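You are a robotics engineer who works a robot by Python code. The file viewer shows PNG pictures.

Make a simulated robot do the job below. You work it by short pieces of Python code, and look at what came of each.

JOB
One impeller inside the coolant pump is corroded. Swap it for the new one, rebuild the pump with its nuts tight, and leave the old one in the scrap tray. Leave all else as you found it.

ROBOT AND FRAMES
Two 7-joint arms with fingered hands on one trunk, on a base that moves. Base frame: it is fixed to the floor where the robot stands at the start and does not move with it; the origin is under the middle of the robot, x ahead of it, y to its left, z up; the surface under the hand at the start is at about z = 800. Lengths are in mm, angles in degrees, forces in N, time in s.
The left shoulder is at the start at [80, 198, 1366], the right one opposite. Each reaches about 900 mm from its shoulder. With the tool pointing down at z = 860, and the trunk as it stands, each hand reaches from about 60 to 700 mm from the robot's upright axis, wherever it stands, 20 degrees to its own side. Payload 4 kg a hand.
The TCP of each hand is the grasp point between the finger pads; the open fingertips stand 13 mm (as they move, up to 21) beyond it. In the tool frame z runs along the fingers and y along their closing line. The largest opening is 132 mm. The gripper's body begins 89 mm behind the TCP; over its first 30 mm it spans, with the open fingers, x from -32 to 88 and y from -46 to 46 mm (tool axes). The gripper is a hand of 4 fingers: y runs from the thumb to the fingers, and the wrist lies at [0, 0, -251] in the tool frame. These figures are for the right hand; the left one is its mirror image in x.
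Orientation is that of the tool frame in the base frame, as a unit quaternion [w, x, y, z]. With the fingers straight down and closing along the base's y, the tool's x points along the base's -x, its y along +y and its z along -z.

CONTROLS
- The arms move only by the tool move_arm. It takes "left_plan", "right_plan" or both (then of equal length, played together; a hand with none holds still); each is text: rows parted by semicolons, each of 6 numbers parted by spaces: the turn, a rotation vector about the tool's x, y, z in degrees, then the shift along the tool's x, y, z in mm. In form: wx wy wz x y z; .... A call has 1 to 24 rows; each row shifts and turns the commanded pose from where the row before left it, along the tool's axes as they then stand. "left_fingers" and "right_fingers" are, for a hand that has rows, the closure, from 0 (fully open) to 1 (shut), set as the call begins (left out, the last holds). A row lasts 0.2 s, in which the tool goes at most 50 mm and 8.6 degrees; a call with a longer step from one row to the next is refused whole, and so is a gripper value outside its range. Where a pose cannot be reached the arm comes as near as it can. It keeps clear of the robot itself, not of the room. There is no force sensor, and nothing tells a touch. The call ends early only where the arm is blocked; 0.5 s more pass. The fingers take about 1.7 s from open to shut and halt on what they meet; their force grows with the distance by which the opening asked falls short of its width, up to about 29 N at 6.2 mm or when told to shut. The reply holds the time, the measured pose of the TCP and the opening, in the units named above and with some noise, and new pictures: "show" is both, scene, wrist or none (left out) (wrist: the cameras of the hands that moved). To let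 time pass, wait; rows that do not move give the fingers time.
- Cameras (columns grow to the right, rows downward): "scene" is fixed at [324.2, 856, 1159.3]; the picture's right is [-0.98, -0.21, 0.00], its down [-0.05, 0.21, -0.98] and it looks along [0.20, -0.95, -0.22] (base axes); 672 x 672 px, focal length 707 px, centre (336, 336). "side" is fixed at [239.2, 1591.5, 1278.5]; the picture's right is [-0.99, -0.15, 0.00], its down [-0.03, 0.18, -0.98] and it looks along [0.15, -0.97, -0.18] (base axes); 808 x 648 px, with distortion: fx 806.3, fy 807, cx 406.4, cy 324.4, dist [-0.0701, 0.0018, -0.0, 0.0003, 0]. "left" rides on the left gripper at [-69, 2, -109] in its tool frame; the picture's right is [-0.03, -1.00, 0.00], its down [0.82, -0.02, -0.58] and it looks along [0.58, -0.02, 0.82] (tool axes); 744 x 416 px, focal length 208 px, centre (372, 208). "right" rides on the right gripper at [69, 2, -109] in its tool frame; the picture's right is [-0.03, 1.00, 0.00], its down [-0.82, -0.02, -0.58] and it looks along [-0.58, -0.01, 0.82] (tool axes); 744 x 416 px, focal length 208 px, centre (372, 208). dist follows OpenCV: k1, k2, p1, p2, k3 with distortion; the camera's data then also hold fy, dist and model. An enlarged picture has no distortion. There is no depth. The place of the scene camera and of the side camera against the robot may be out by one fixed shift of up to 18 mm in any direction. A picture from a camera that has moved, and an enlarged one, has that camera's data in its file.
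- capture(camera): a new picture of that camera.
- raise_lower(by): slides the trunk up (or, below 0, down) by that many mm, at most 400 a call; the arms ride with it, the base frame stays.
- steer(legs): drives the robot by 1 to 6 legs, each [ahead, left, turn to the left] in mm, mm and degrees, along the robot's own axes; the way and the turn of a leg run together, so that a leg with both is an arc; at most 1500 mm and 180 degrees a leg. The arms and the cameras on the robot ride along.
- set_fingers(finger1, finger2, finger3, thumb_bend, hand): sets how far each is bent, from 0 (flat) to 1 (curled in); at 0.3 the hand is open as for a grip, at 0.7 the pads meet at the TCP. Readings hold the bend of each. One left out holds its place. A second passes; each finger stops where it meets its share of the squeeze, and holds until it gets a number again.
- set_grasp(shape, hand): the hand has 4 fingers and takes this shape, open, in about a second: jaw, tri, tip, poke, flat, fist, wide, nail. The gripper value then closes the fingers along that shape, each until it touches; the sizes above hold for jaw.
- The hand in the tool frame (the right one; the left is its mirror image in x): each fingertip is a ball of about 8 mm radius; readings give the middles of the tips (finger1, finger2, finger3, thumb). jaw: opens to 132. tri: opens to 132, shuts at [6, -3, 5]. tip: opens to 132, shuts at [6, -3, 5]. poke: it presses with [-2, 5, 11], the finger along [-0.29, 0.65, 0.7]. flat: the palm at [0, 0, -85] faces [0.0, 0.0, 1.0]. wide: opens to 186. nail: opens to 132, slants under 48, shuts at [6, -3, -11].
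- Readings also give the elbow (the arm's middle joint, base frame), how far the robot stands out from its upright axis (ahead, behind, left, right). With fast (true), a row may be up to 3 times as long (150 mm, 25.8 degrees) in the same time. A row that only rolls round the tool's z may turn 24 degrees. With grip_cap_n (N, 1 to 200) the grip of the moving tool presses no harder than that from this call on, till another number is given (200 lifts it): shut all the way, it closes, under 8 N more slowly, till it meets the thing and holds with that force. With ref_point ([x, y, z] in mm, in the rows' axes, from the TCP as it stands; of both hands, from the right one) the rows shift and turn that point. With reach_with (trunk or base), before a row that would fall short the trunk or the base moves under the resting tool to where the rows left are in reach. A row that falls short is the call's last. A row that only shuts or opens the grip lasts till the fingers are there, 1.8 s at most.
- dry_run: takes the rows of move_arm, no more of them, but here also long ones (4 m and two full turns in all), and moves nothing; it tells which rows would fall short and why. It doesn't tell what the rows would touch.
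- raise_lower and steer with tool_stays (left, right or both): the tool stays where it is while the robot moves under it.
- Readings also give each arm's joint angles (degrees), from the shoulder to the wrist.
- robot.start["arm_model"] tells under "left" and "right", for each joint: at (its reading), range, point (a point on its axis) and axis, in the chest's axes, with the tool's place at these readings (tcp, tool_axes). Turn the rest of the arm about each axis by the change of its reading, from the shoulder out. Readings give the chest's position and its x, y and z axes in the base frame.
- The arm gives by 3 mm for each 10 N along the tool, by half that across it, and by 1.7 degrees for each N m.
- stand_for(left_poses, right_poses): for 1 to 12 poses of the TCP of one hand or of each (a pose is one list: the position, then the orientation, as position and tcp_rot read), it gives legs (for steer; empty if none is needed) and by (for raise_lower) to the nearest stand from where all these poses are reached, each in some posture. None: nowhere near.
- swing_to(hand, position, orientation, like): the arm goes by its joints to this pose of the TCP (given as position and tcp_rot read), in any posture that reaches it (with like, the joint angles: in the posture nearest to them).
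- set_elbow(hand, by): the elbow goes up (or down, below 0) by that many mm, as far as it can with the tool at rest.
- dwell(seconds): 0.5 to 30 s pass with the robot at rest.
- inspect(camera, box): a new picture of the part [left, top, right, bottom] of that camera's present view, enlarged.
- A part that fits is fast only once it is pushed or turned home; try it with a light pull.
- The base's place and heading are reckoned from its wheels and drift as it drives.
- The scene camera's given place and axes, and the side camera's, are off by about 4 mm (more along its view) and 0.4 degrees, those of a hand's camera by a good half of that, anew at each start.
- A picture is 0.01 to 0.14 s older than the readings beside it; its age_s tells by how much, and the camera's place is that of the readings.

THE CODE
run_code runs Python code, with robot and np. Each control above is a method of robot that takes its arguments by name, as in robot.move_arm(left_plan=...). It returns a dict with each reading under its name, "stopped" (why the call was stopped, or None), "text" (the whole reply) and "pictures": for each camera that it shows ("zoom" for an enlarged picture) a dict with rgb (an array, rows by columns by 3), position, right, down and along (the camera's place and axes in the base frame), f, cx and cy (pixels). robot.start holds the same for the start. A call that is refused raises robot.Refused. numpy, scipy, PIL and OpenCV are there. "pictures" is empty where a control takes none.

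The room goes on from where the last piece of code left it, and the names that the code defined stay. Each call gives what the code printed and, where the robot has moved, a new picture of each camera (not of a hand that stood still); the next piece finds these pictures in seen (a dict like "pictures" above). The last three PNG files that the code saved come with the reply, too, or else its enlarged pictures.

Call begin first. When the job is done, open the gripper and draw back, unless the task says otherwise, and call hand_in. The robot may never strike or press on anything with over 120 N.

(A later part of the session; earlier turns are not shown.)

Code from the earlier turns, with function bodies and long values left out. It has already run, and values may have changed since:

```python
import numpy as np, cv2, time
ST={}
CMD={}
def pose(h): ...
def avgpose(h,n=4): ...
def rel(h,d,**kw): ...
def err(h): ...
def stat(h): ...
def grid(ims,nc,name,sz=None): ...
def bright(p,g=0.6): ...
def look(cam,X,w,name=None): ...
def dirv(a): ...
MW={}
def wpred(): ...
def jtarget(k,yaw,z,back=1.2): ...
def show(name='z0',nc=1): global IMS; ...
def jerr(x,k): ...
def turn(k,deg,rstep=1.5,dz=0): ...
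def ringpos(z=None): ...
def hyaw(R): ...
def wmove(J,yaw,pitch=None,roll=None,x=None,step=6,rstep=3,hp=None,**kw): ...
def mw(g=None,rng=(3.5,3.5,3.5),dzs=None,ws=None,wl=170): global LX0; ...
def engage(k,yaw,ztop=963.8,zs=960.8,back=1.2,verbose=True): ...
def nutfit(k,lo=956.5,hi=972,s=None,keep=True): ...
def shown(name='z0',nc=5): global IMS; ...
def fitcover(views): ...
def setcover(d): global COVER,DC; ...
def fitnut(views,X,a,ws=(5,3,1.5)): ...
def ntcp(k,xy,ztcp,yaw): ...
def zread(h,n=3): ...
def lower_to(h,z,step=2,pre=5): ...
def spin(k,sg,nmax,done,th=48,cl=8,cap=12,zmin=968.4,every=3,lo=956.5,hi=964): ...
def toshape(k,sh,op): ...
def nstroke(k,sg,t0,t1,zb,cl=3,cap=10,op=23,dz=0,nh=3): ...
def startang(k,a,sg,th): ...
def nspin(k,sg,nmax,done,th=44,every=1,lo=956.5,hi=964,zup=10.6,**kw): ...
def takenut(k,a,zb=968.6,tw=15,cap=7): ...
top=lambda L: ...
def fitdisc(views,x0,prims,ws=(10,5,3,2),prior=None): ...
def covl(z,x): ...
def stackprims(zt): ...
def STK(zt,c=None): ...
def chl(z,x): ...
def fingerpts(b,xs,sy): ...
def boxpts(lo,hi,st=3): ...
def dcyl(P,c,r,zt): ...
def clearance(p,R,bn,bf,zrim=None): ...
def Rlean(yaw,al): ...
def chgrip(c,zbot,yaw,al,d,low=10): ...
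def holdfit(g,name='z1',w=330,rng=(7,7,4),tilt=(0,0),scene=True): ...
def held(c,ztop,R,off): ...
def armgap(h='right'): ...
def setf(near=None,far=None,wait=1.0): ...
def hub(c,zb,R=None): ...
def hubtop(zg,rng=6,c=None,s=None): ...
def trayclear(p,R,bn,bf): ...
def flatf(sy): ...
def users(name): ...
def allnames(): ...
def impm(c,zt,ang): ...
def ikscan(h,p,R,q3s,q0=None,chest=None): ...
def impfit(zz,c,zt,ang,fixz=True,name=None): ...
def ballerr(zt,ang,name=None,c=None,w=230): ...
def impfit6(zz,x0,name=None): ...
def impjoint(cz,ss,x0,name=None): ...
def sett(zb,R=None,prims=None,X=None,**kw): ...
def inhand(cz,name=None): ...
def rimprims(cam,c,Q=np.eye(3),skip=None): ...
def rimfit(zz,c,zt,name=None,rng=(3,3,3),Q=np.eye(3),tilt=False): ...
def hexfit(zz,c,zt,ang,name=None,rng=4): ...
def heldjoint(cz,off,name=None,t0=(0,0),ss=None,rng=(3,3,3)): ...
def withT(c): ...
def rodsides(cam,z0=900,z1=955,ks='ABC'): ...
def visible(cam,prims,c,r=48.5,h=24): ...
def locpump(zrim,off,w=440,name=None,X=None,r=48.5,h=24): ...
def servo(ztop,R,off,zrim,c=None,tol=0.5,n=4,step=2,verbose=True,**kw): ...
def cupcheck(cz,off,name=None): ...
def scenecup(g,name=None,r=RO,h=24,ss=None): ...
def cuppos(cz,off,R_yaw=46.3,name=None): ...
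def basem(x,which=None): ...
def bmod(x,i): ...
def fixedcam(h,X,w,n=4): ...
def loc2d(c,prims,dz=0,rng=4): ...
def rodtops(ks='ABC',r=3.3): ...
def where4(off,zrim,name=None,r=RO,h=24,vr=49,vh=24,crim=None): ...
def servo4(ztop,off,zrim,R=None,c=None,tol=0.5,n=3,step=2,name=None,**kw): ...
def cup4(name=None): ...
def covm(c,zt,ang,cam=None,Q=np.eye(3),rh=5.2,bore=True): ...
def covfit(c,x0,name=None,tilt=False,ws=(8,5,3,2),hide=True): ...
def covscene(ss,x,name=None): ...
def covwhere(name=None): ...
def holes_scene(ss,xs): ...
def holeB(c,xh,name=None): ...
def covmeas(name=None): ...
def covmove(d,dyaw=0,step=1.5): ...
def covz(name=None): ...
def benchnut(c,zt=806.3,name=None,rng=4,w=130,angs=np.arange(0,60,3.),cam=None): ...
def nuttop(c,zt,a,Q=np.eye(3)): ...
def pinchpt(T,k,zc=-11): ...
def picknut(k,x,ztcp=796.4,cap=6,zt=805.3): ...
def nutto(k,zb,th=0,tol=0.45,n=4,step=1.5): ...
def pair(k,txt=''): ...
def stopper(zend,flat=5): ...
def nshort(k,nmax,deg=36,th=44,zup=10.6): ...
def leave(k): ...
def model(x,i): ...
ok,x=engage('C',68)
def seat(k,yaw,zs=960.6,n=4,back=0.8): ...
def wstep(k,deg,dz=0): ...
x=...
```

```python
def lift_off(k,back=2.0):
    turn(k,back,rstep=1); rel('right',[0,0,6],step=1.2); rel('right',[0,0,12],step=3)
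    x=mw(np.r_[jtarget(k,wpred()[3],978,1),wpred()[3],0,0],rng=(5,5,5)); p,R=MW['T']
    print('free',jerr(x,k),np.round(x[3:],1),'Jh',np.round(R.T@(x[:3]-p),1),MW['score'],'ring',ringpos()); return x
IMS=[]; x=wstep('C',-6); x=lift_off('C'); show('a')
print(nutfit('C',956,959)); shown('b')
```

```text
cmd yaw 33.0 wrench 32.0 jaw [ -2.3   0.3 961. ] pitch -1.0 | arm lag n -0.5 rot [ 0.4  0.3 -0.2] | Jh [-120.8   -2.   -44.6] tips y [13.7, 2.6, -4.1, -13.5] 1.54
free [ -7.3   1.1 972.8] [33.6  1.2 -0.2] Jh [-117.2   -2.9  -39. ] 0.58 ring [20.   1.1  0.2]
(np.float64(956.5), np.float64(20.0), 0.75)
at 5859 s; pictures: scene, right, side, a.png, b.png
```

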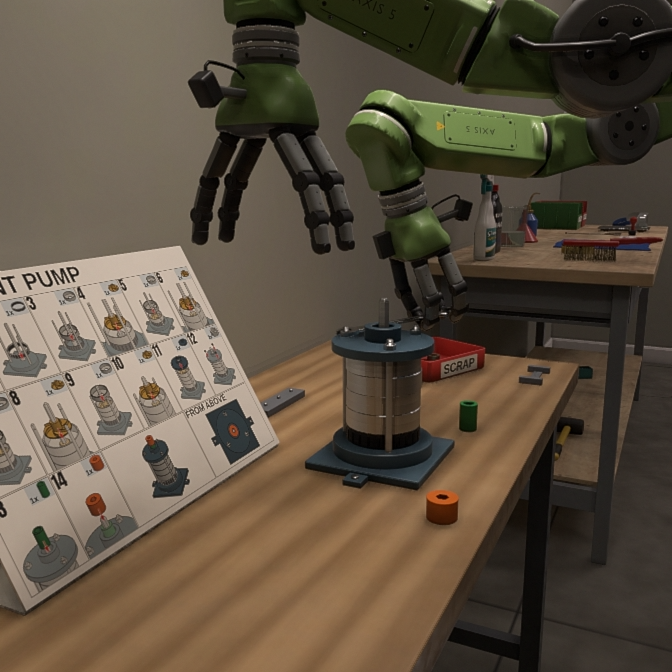

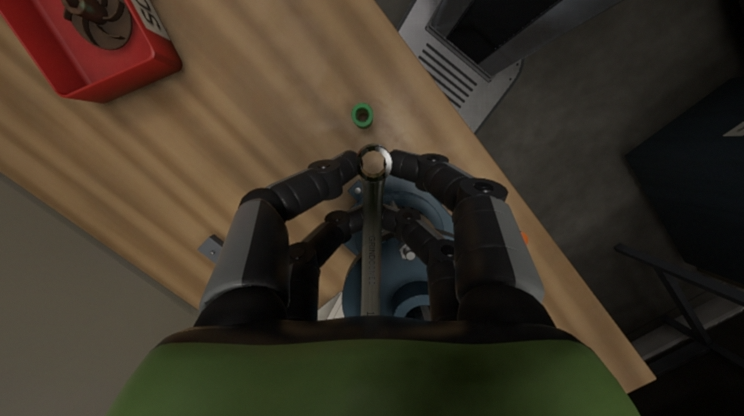

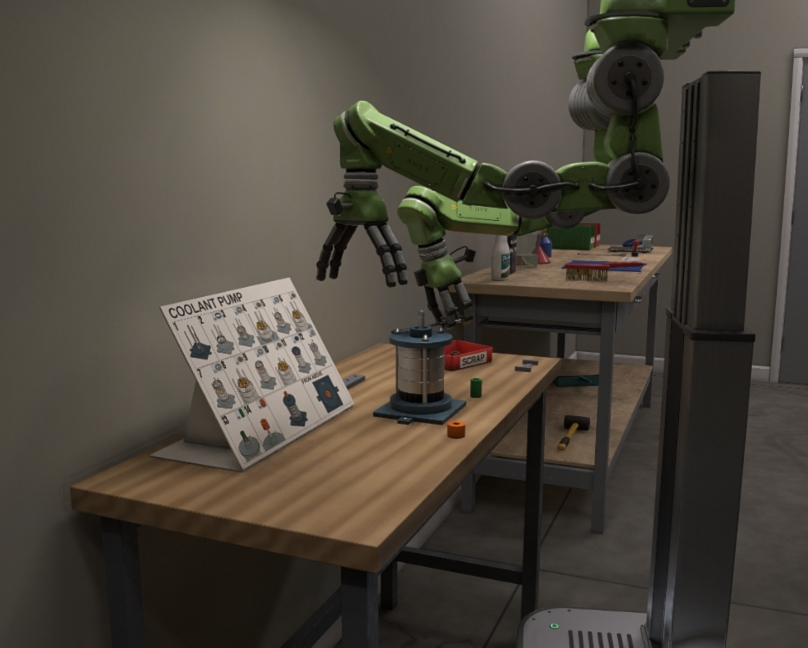

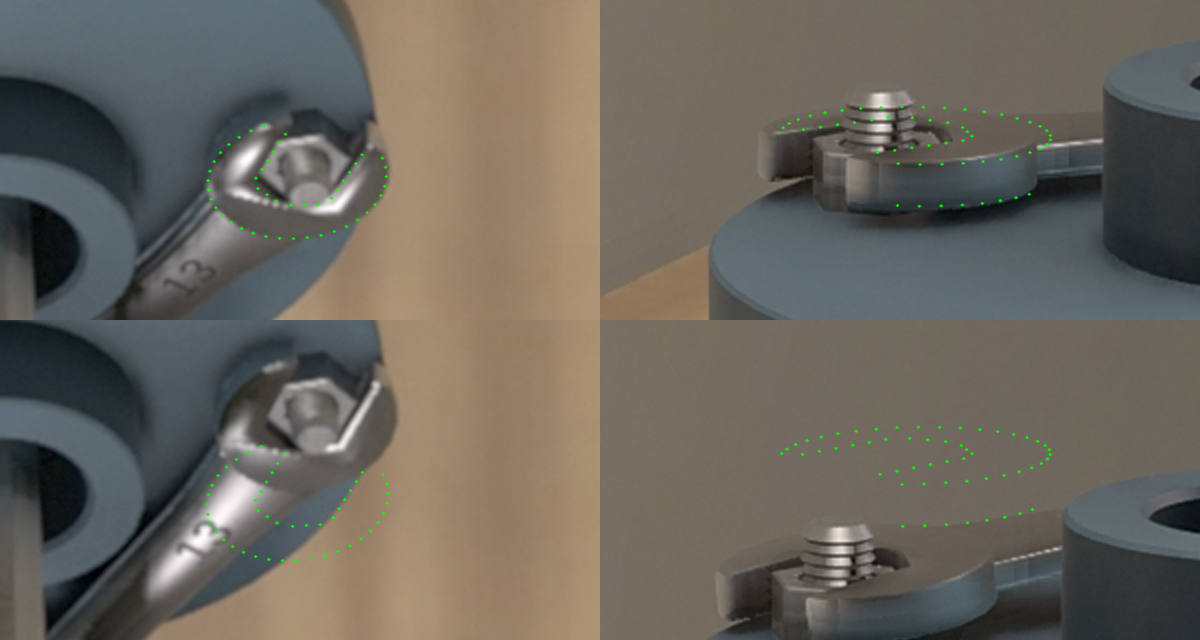

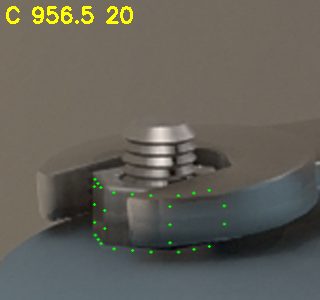

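```python
print(ST['right_fingertips']); stat('right'); z0=bright(look('right',pose('right')[0]+pose('right')[1]@np.array([-5,0,0]),260))
rel('right',[0,0,-15],step=2); print(ST['right_fingertips']); z1=bright(look('right',pose('right')[0]+pose('right')[1]@np.array([-5,0,0]),260))
IMS=[]; x=mw(np.r_[jtarget('C',34,961,1.5),34,0,0],rng=(3,3,3)); p,R=MW['T']; print(jerr(x,'C'),x[3:],R.T@(x[:3]-p),ringpos()); show('a'); grid([z0,z1],2,'b')
```

```text
[[17.3, 14.9, 3.8], [-18.2, 2.6, 2.9], [-18.4, -4.1, 2.1], [19.3, -12.7, 3.5]]
right pos [382.9 -70.5 972.4] err [-0.4 -0.2 -1.5] [-0.   0.9 -0.1] open 11.6 q [-25.1, -21.9, 79.4, 38.2, 114.3, 151.1, 16.6] chest 1433.8 t 5859.5
[[17.3, 14.9, 3.8], [-18.2, 2.6, 2.9], [-18.4, -4.1, 2.1], [19.3, -12.7, 3.5]]
[ -2.7  -0.1 961.5] [34.   1.  -0.6] [-121.6   -2.8  -40.8] [20.7  1.   0.8]
at 5861 s; pictures: scene, right, side, a.png, b.png
```

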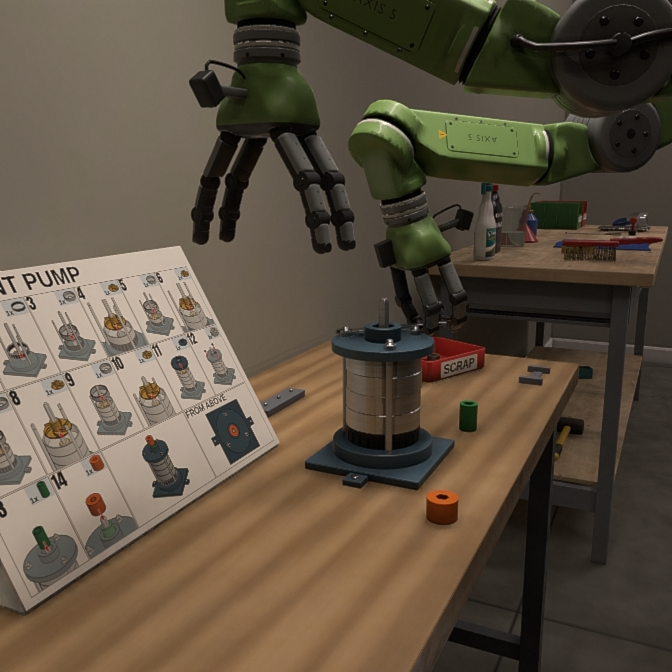

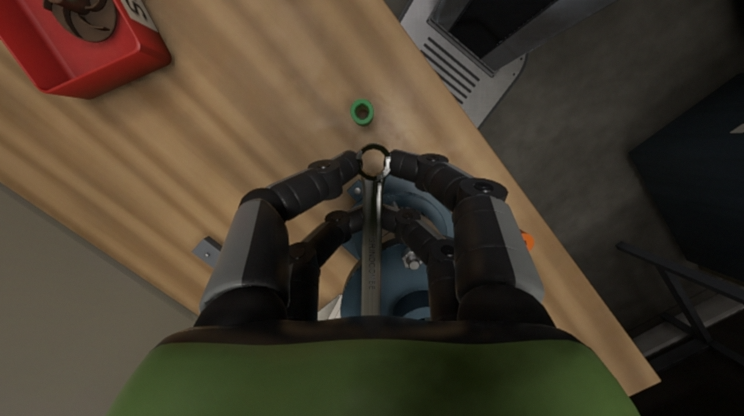

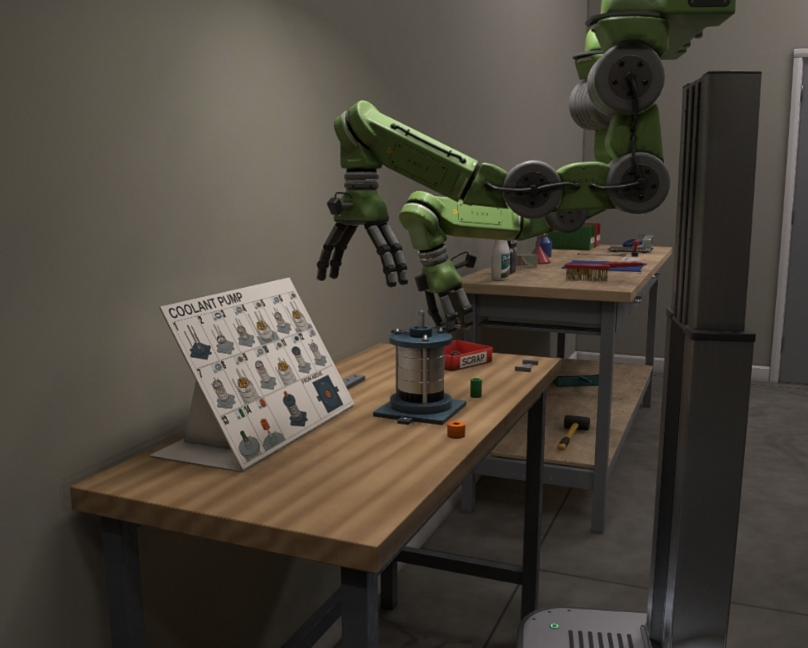

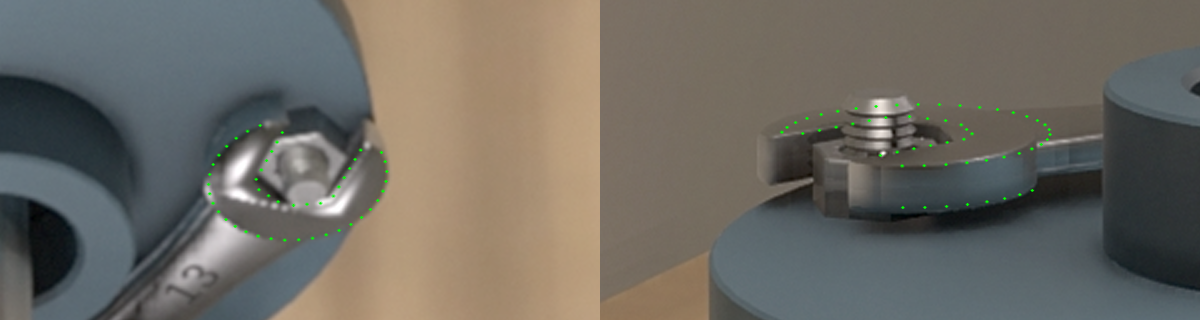

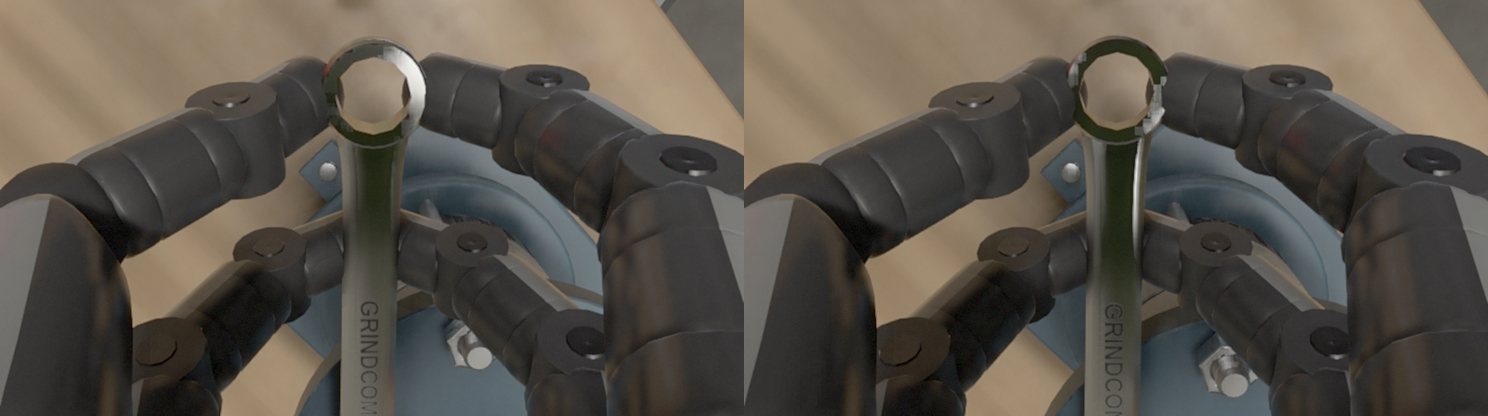

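```python
IMS=[]
yaw=34.5; a_=dirv(yaw+15); n_=dirv(yaw+90)
rel('right',np.r_[-1.8*n_,0],step=0.8)
rel('right',np.r_[-3*a_,0],step=0.8)
x=mw(np.r_[jtarget('C',yaw,962,4.5),yaw,0,0],rng=(4,4,3)); p,R=MW['T']; print(jerr(x,'C'),x[3:],R.T@(x[:3]-p),ringpos(),MW['score'])
rel('right',np.r_[-3*a_,3],step=0.8)
x=mw(np.r_[jtarget('C',yaw,964,7),yaw,0,0],rng=(4,4,4)); p,R=MW['T']; print(jerr(x,'C'),x[3:],R.T@(x[:3]-p),ringpos(),MW['score'])
show('a')
```

```text
[ -3.4   0.5 962.2] [34.9  0.3 -0.3] [-122.6   -0.5  -42.5] [20.3  0.9  0.5] 1.58
[ -5.6   0.7 963.9] [35.2  0.3  0.1] [-123.9    0.1  -41.8] [20.3  0.9  0.6] 1.55
at 5865 s; pictures: scene, right, side, a.png
```

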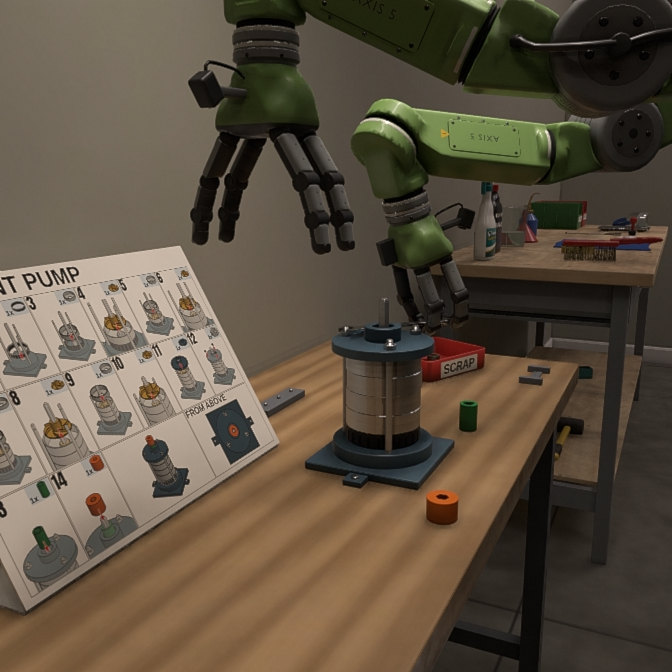

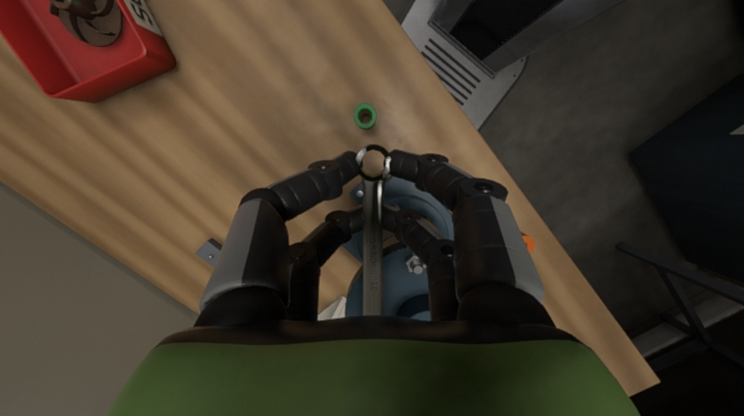

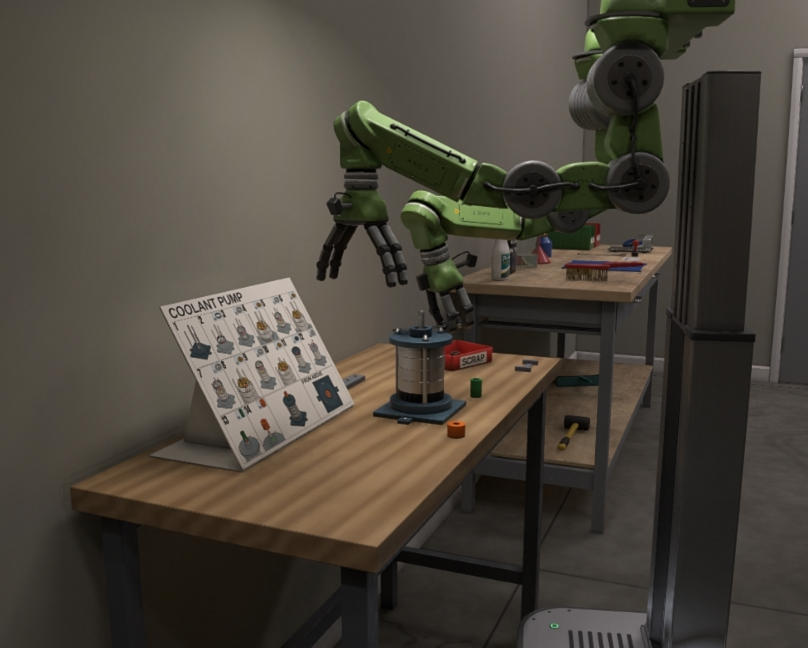

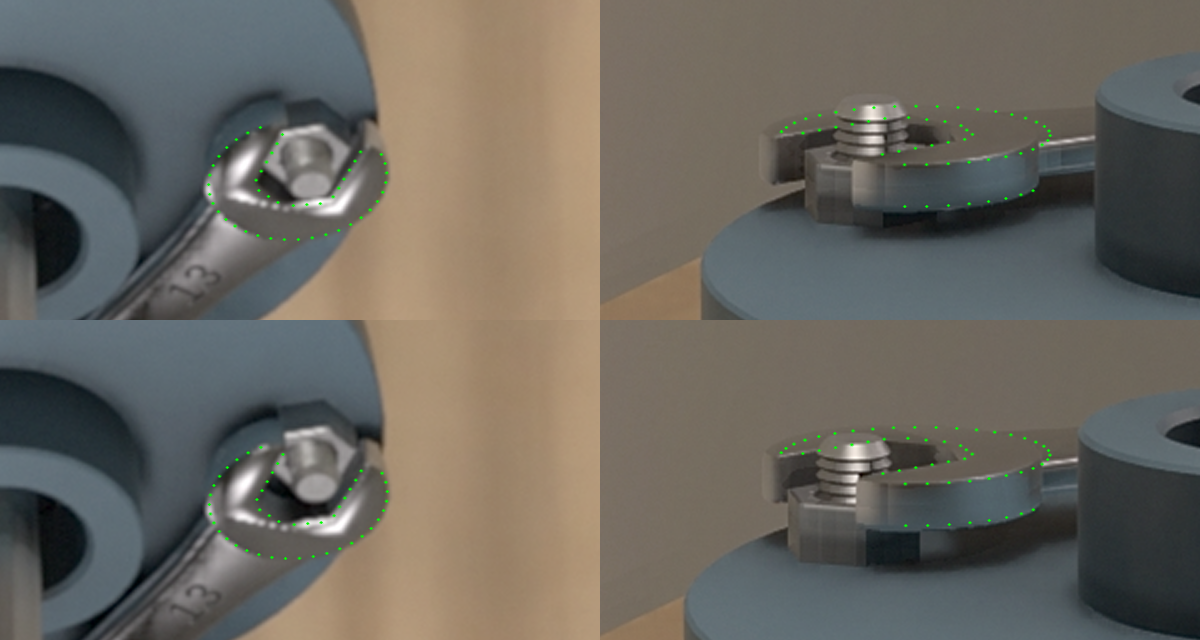

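```python
IMS=[]
rel('right',np.r_[1*a_,5],step=1.2); rel('right',np.r_[2*a_,9],step=3)
x=mw(rng=(5,5,5)); p,R=MW['T']; print(jerr(x,'C'),x[3:],R.T@(x[:3]-p),ringpos(),MW['score']); show('a')
print(nutfit('C',956,959),nutfit('C',956,959)); shown('b')
```

```text
[ -3.5   0.9 979.7] [35.1 -0.5  0. ] [-122.3   -0.2  -42.9] [20.3  0.9  0.6] 1.61
(np.float64(957.0), np.float64(18.0), 0.79) (np.float64(956.6), np.float64(18.0), 0.79)
at 5867 s; pictures: scene, right, side, a.png, b.png
```

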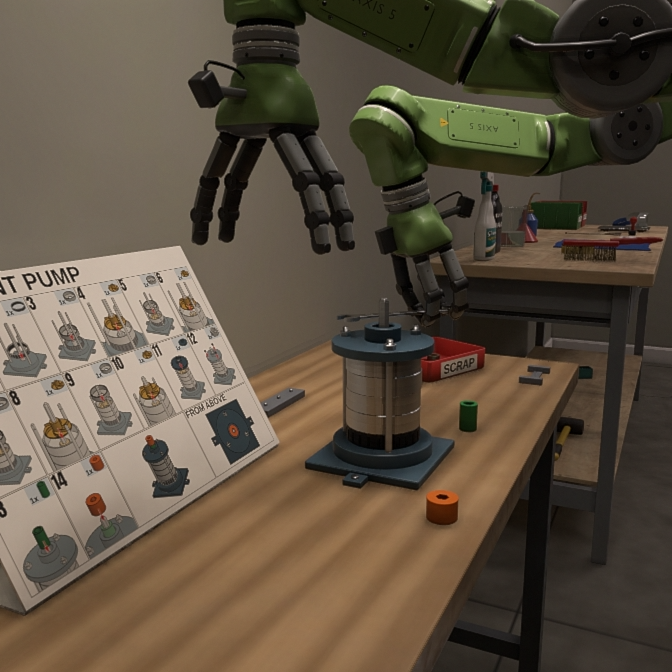

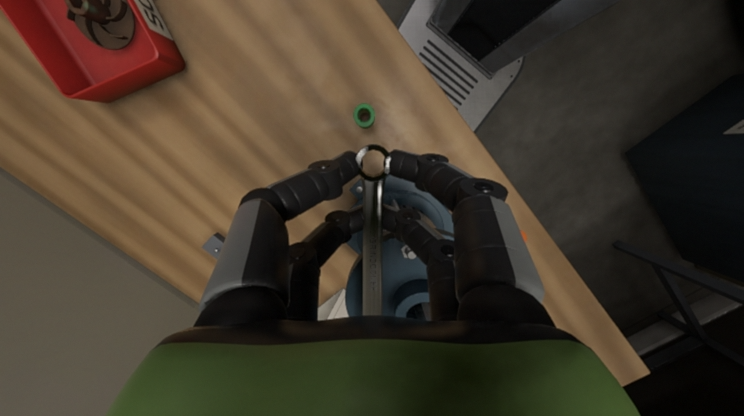

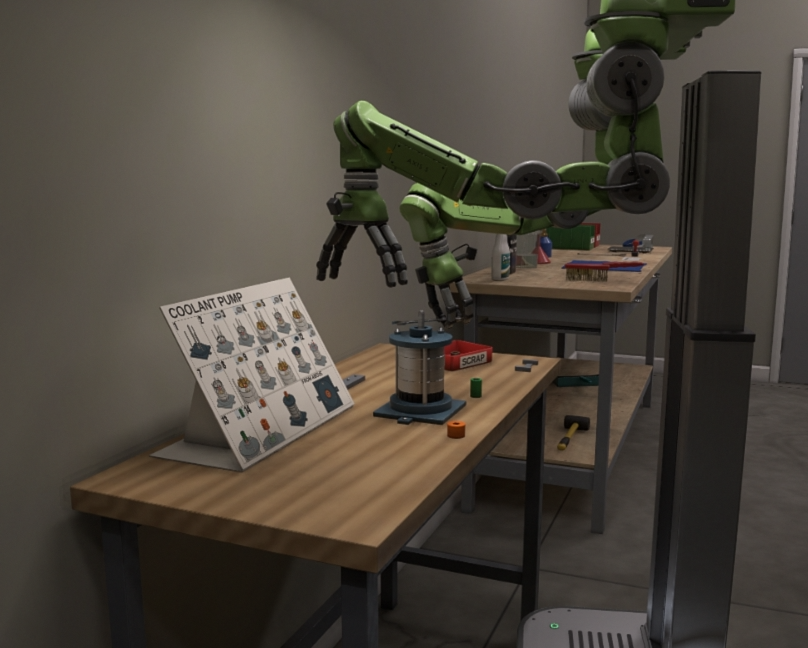

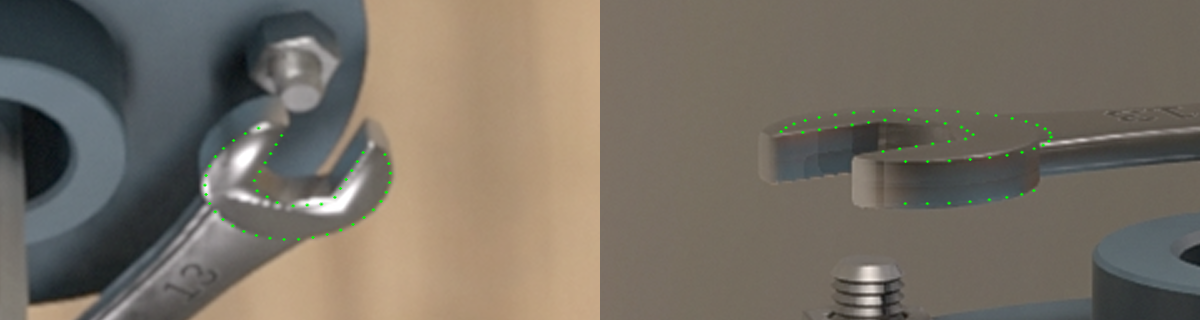

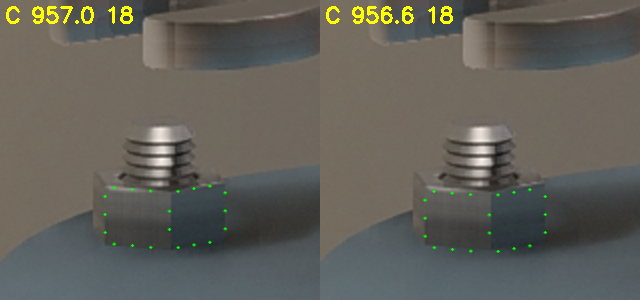

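```python
IMS=[]
turn('C',58,rstep=3); x=mw(rng=(6,6,6)); print(jerr(x,'C'),x[3:],MW['score']); stat('right')
ok,x=engage('C',93.5); print(ok)
if not ok and x[2]<964.5: x=seat('C',93.5)
show('a'); print(ringpos())
```

```text
[ -1.3  -2.4 980. ] [92.   0.6 -1.1] 1.59
right pos [ 500.1 -129.3  976.4] err [1.3 1.6 0.5] [ 0.1  0.2 -0.3] open 11.3 q [-19.1, -12.3, 77.4, 29.0, 120.5, 122.7, -28.0] chest 1432.8 t 5871.9
  0 [ -2.4   0.6 967.7] free z 967.7 yaw 94.5 1.47
  1 [ -0.9   0.3 966.9] free z 966.8 yaw 94.5 1.48
  2 [ -1.4   0.6 965.9] free z 963.4 yaw 93.9 1.52
  3 [ -2.    0.3 967.3] free z 967.3 yaw 94.1 1.53
  4 [ -0.4  -0.7 966.3] free z 963.4 yaw 93.7 1.5
  5 [ -0.9   1.4 967.6] free z 967.7 yaw 94.7 1.51
  6 [ -1.3  -0.5 967.2] free z 967.2 yaw 94.2 1.47
  7 [ -1.6  -0.5 967. ] free z 967.0 yaw 94.2 1.5
  8 [ -1.4  -0.7 967.1] free z 967.1 yaw 94.3 1.48
  9 [ -1.4   0.2 967.4] free z 967.4 yaw 94.5 1.55
  10 [ -3.    2.5 964.7] free z 963.4 yaw 94.7 1.45
  in [ -2.8   2.6 964.8] [94.6 -3.1 -0.4] 1.34
False
[20.4  0.9  1.1]
at 5886 s; pictures: scene, right, side, a.png
```

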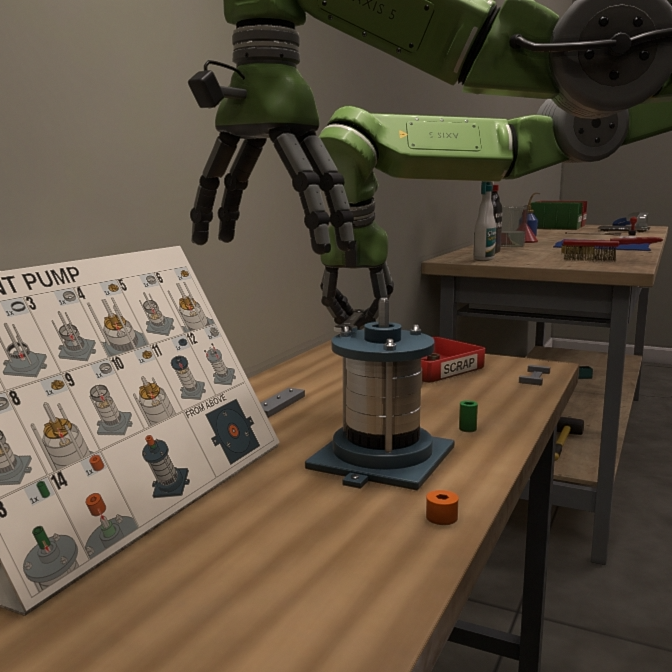

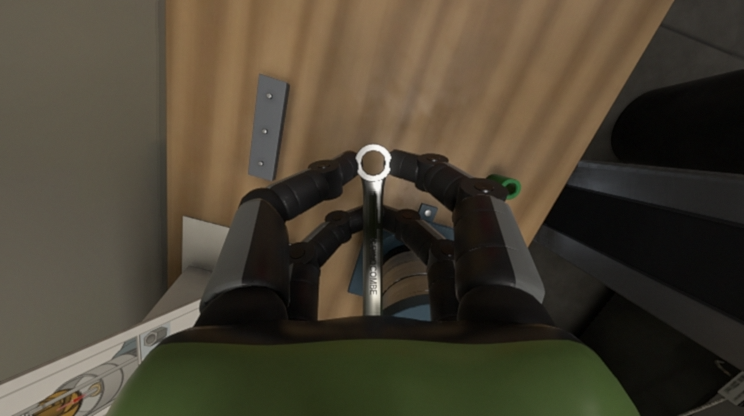

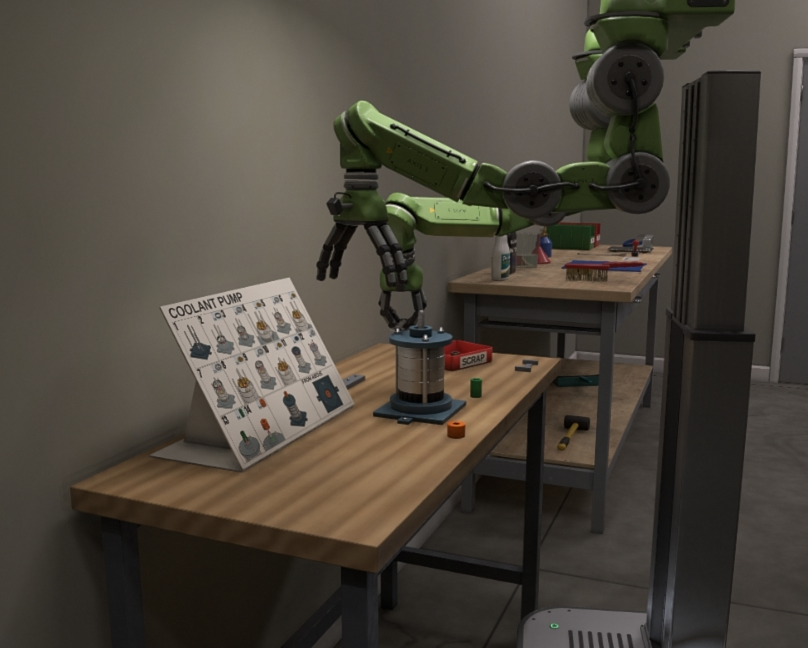

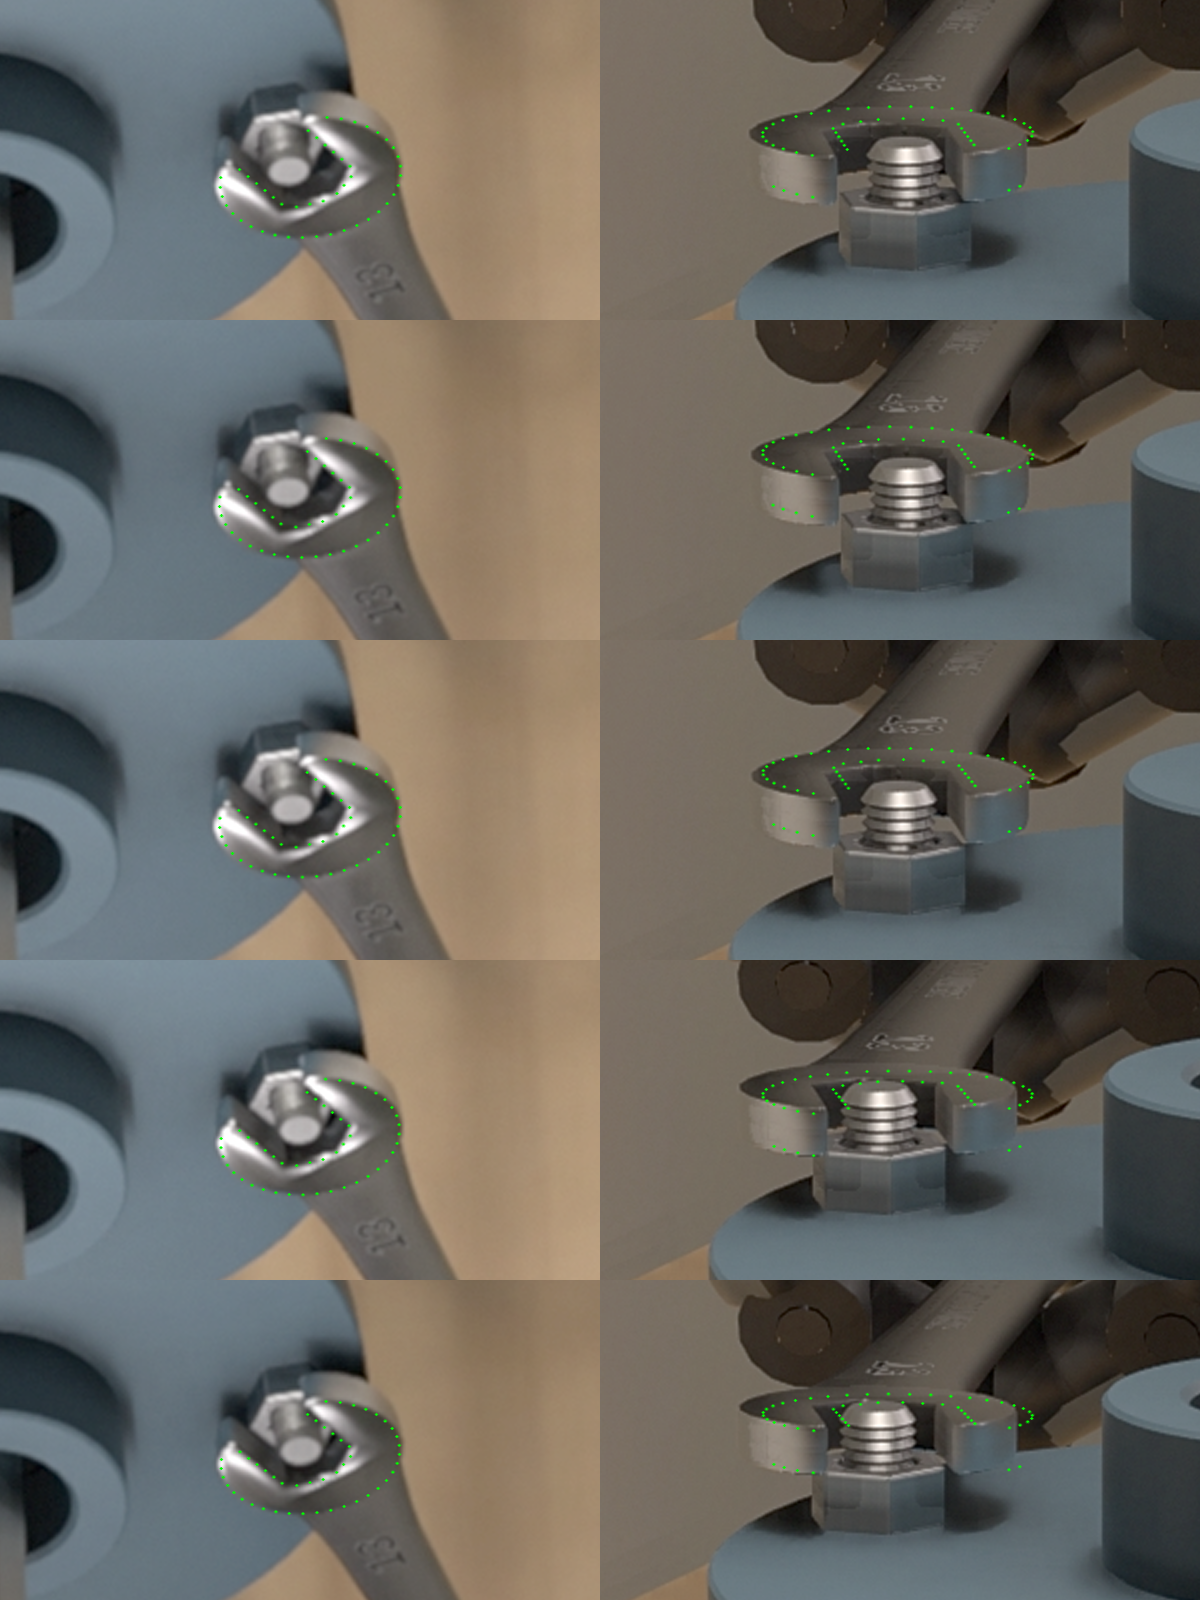

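```python
IMS=[]
rel('right',[0,0,10],step=1.5); x=mw(np.r_[jtarget('C',94,969,1.5),94,0,0],rng=(4,4,4)); print(jerr(x,'C'),x[3:],MW['score'])
def behind(k,yaw,z=960.8,back=14.5):
    wmove(jtarget(k,yaw,max(wpred()[2],969),back),yaw,step=3); x=mw(rng=(4,4,4)); print('  behind',jerr(x,k),np.round(x[3:],1),MW['score'])
    wmove(jtarget(k,yaw,z+1,back),yaw,step=1.5); x=mw(rng=(3,3,3)); print('  behind',jerr(x,k),np.round(x[3:],1),MW['score'])
    for i in range(3):
        e=jerr(x,k)
        if abs(e[1])<0.8 and abs(e[2]-z)<0.7: break
        rel('right',np.r_[-0.8*e[1]*dirv(yaw+105),0.8*(z-e[2])],step=1); x=mw(rng=(3,3,3)); print('  behind',jerr(x,k),np.round(x[3:],1),MW['score'])
    return x
x=behind('C',93); show('a')
```

```text
[ -1.4   1.6 970.1] [94.5 -0.2 -0.5] 1.48
  behind [-14.2  -0.  969.7] [93.1 -0.4 -0.5] 1.52
  behind [-15.3  -0.3 961.5] [92.8 -0.9 -0.7] 1.48
  behind [-15.   -0.8 961.6] [92.5 -1.1 -1. ] 1.49
  behind [-15.2   0.7 960.4] [92.9 -1.  -1.2] 1.46
at 5893 s; pictures: scene, right, side, a.png
```

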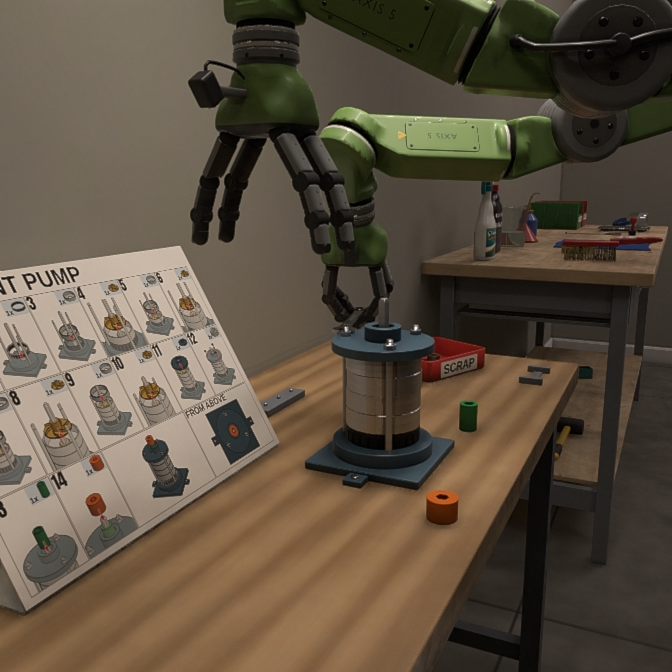

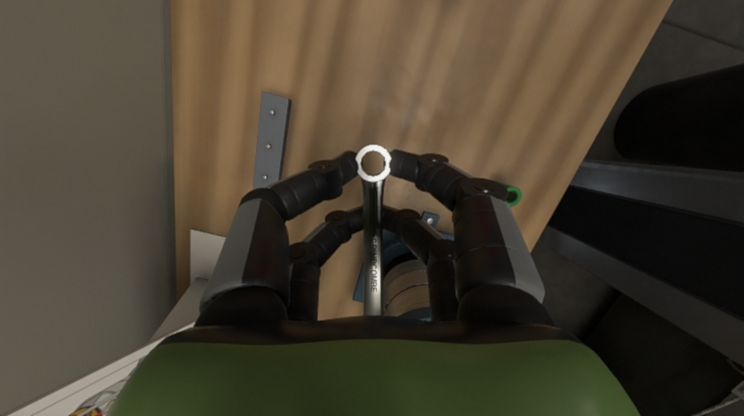

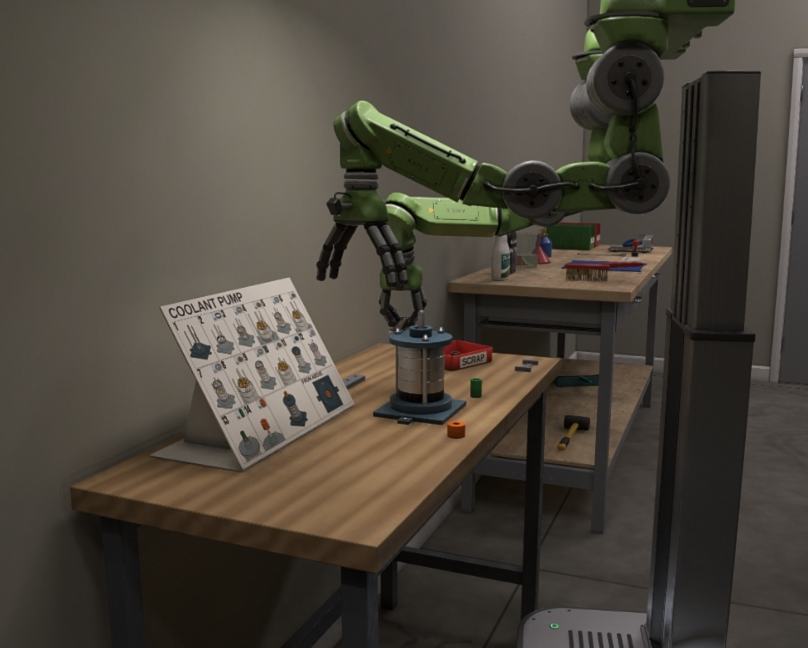

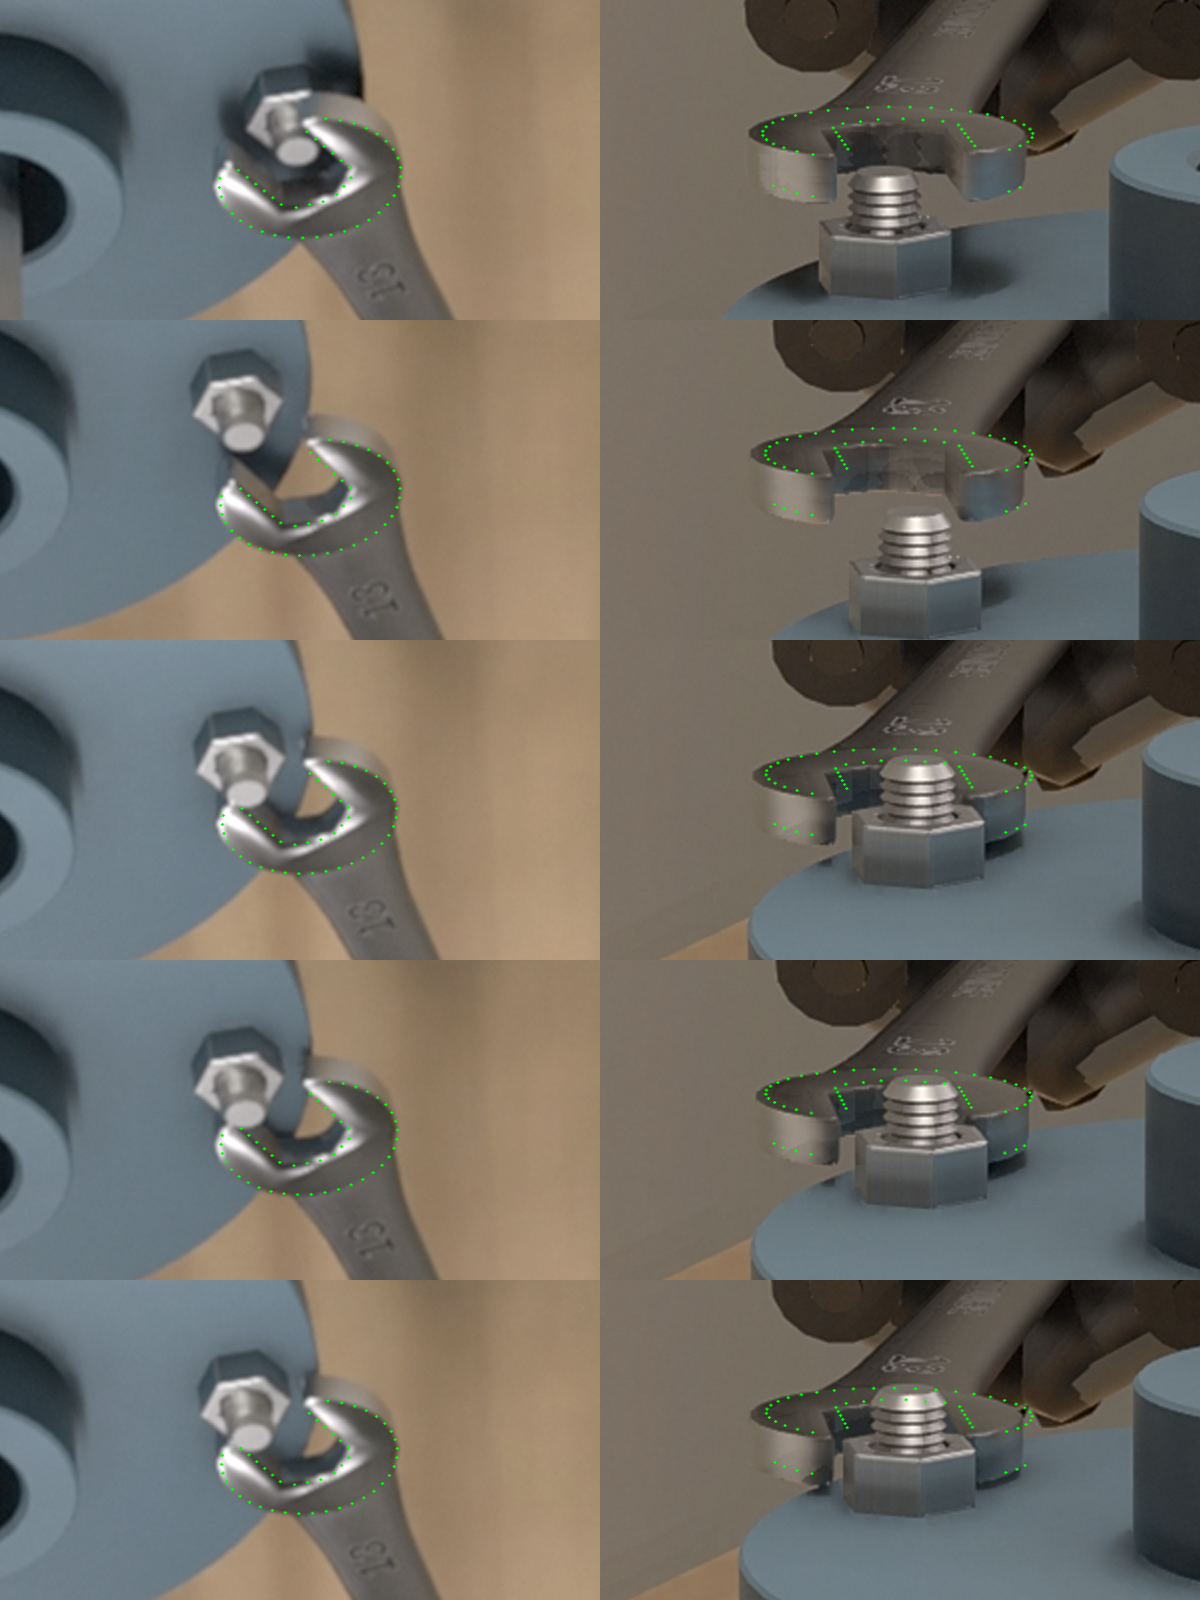

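```python
def slide_on(k,yaw,x,goal=-1.6,n=8,z=960.8):
    a=dirv(yaw+15); nn=dirv(yaw+105); stall=0
    for i in range(n):
        e=jerr(x,k); d=min(3.2,goal-e[0]+0.5)
        if e[0]>goal-0.7: return True,x
        lat=-0.6*(e[1]-0.4) if e[0]<-9 else 0
        rel('right',np.r_[d*a+lat*nn,0.5*np.clip(z-e[2],-1,1)],step=0.9)
        g=x.copy(); g[:2]+=0.8*d*a; x=mw(g,rng=(3,3,2)); p,R=MW['T']; e2=jerr(x,k)
        print('  slide',e2,np.round(x[3:],1),'Jh',np.round(R.T@(x[:3]-p),1),'err',np.round(err('right')[0],1),MW['score'])
        stall=stall+1 if e2[0]-e[0]<0.25*d else 0
        if stall>=2 or (stall and d>3 and e2[0]-e[0]<0.3): return False,x
    return False,x
IMS=[]; ok,x=slide_on('C',93,x); print(ok,ringpos()); show('a')
```

```text
slide [-11.6   1.2 959.9] [92.9 -0.8 -1. ] Jh [-123.3    0.2  -44.3] err [0.5 0.3 0.2] 1.46
  slide [-10.6   1.5 960. ] [93.1 -0.4 -0.2] Jh [-121.8    1.2  -43.3] err [ 2.2 -0.9  0.4] 1.43
  slide [ -7.7   1.4 959.8] [94.  -0.7  0.5] Jh [-122.8    2.9  -43.5] err [ 2.6 -1.7 -0.3] 1.57
  slide [ -8.1   1.2 959.3] [93.2 -0.3  0.3] Jh [-121.2    1.5  -41.9] err [ 2.3 -3.2 -0.1] 1.57
False [21.1  0.8  1.1]
at 5898 s; pictures: scene, right, side, a.png
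```

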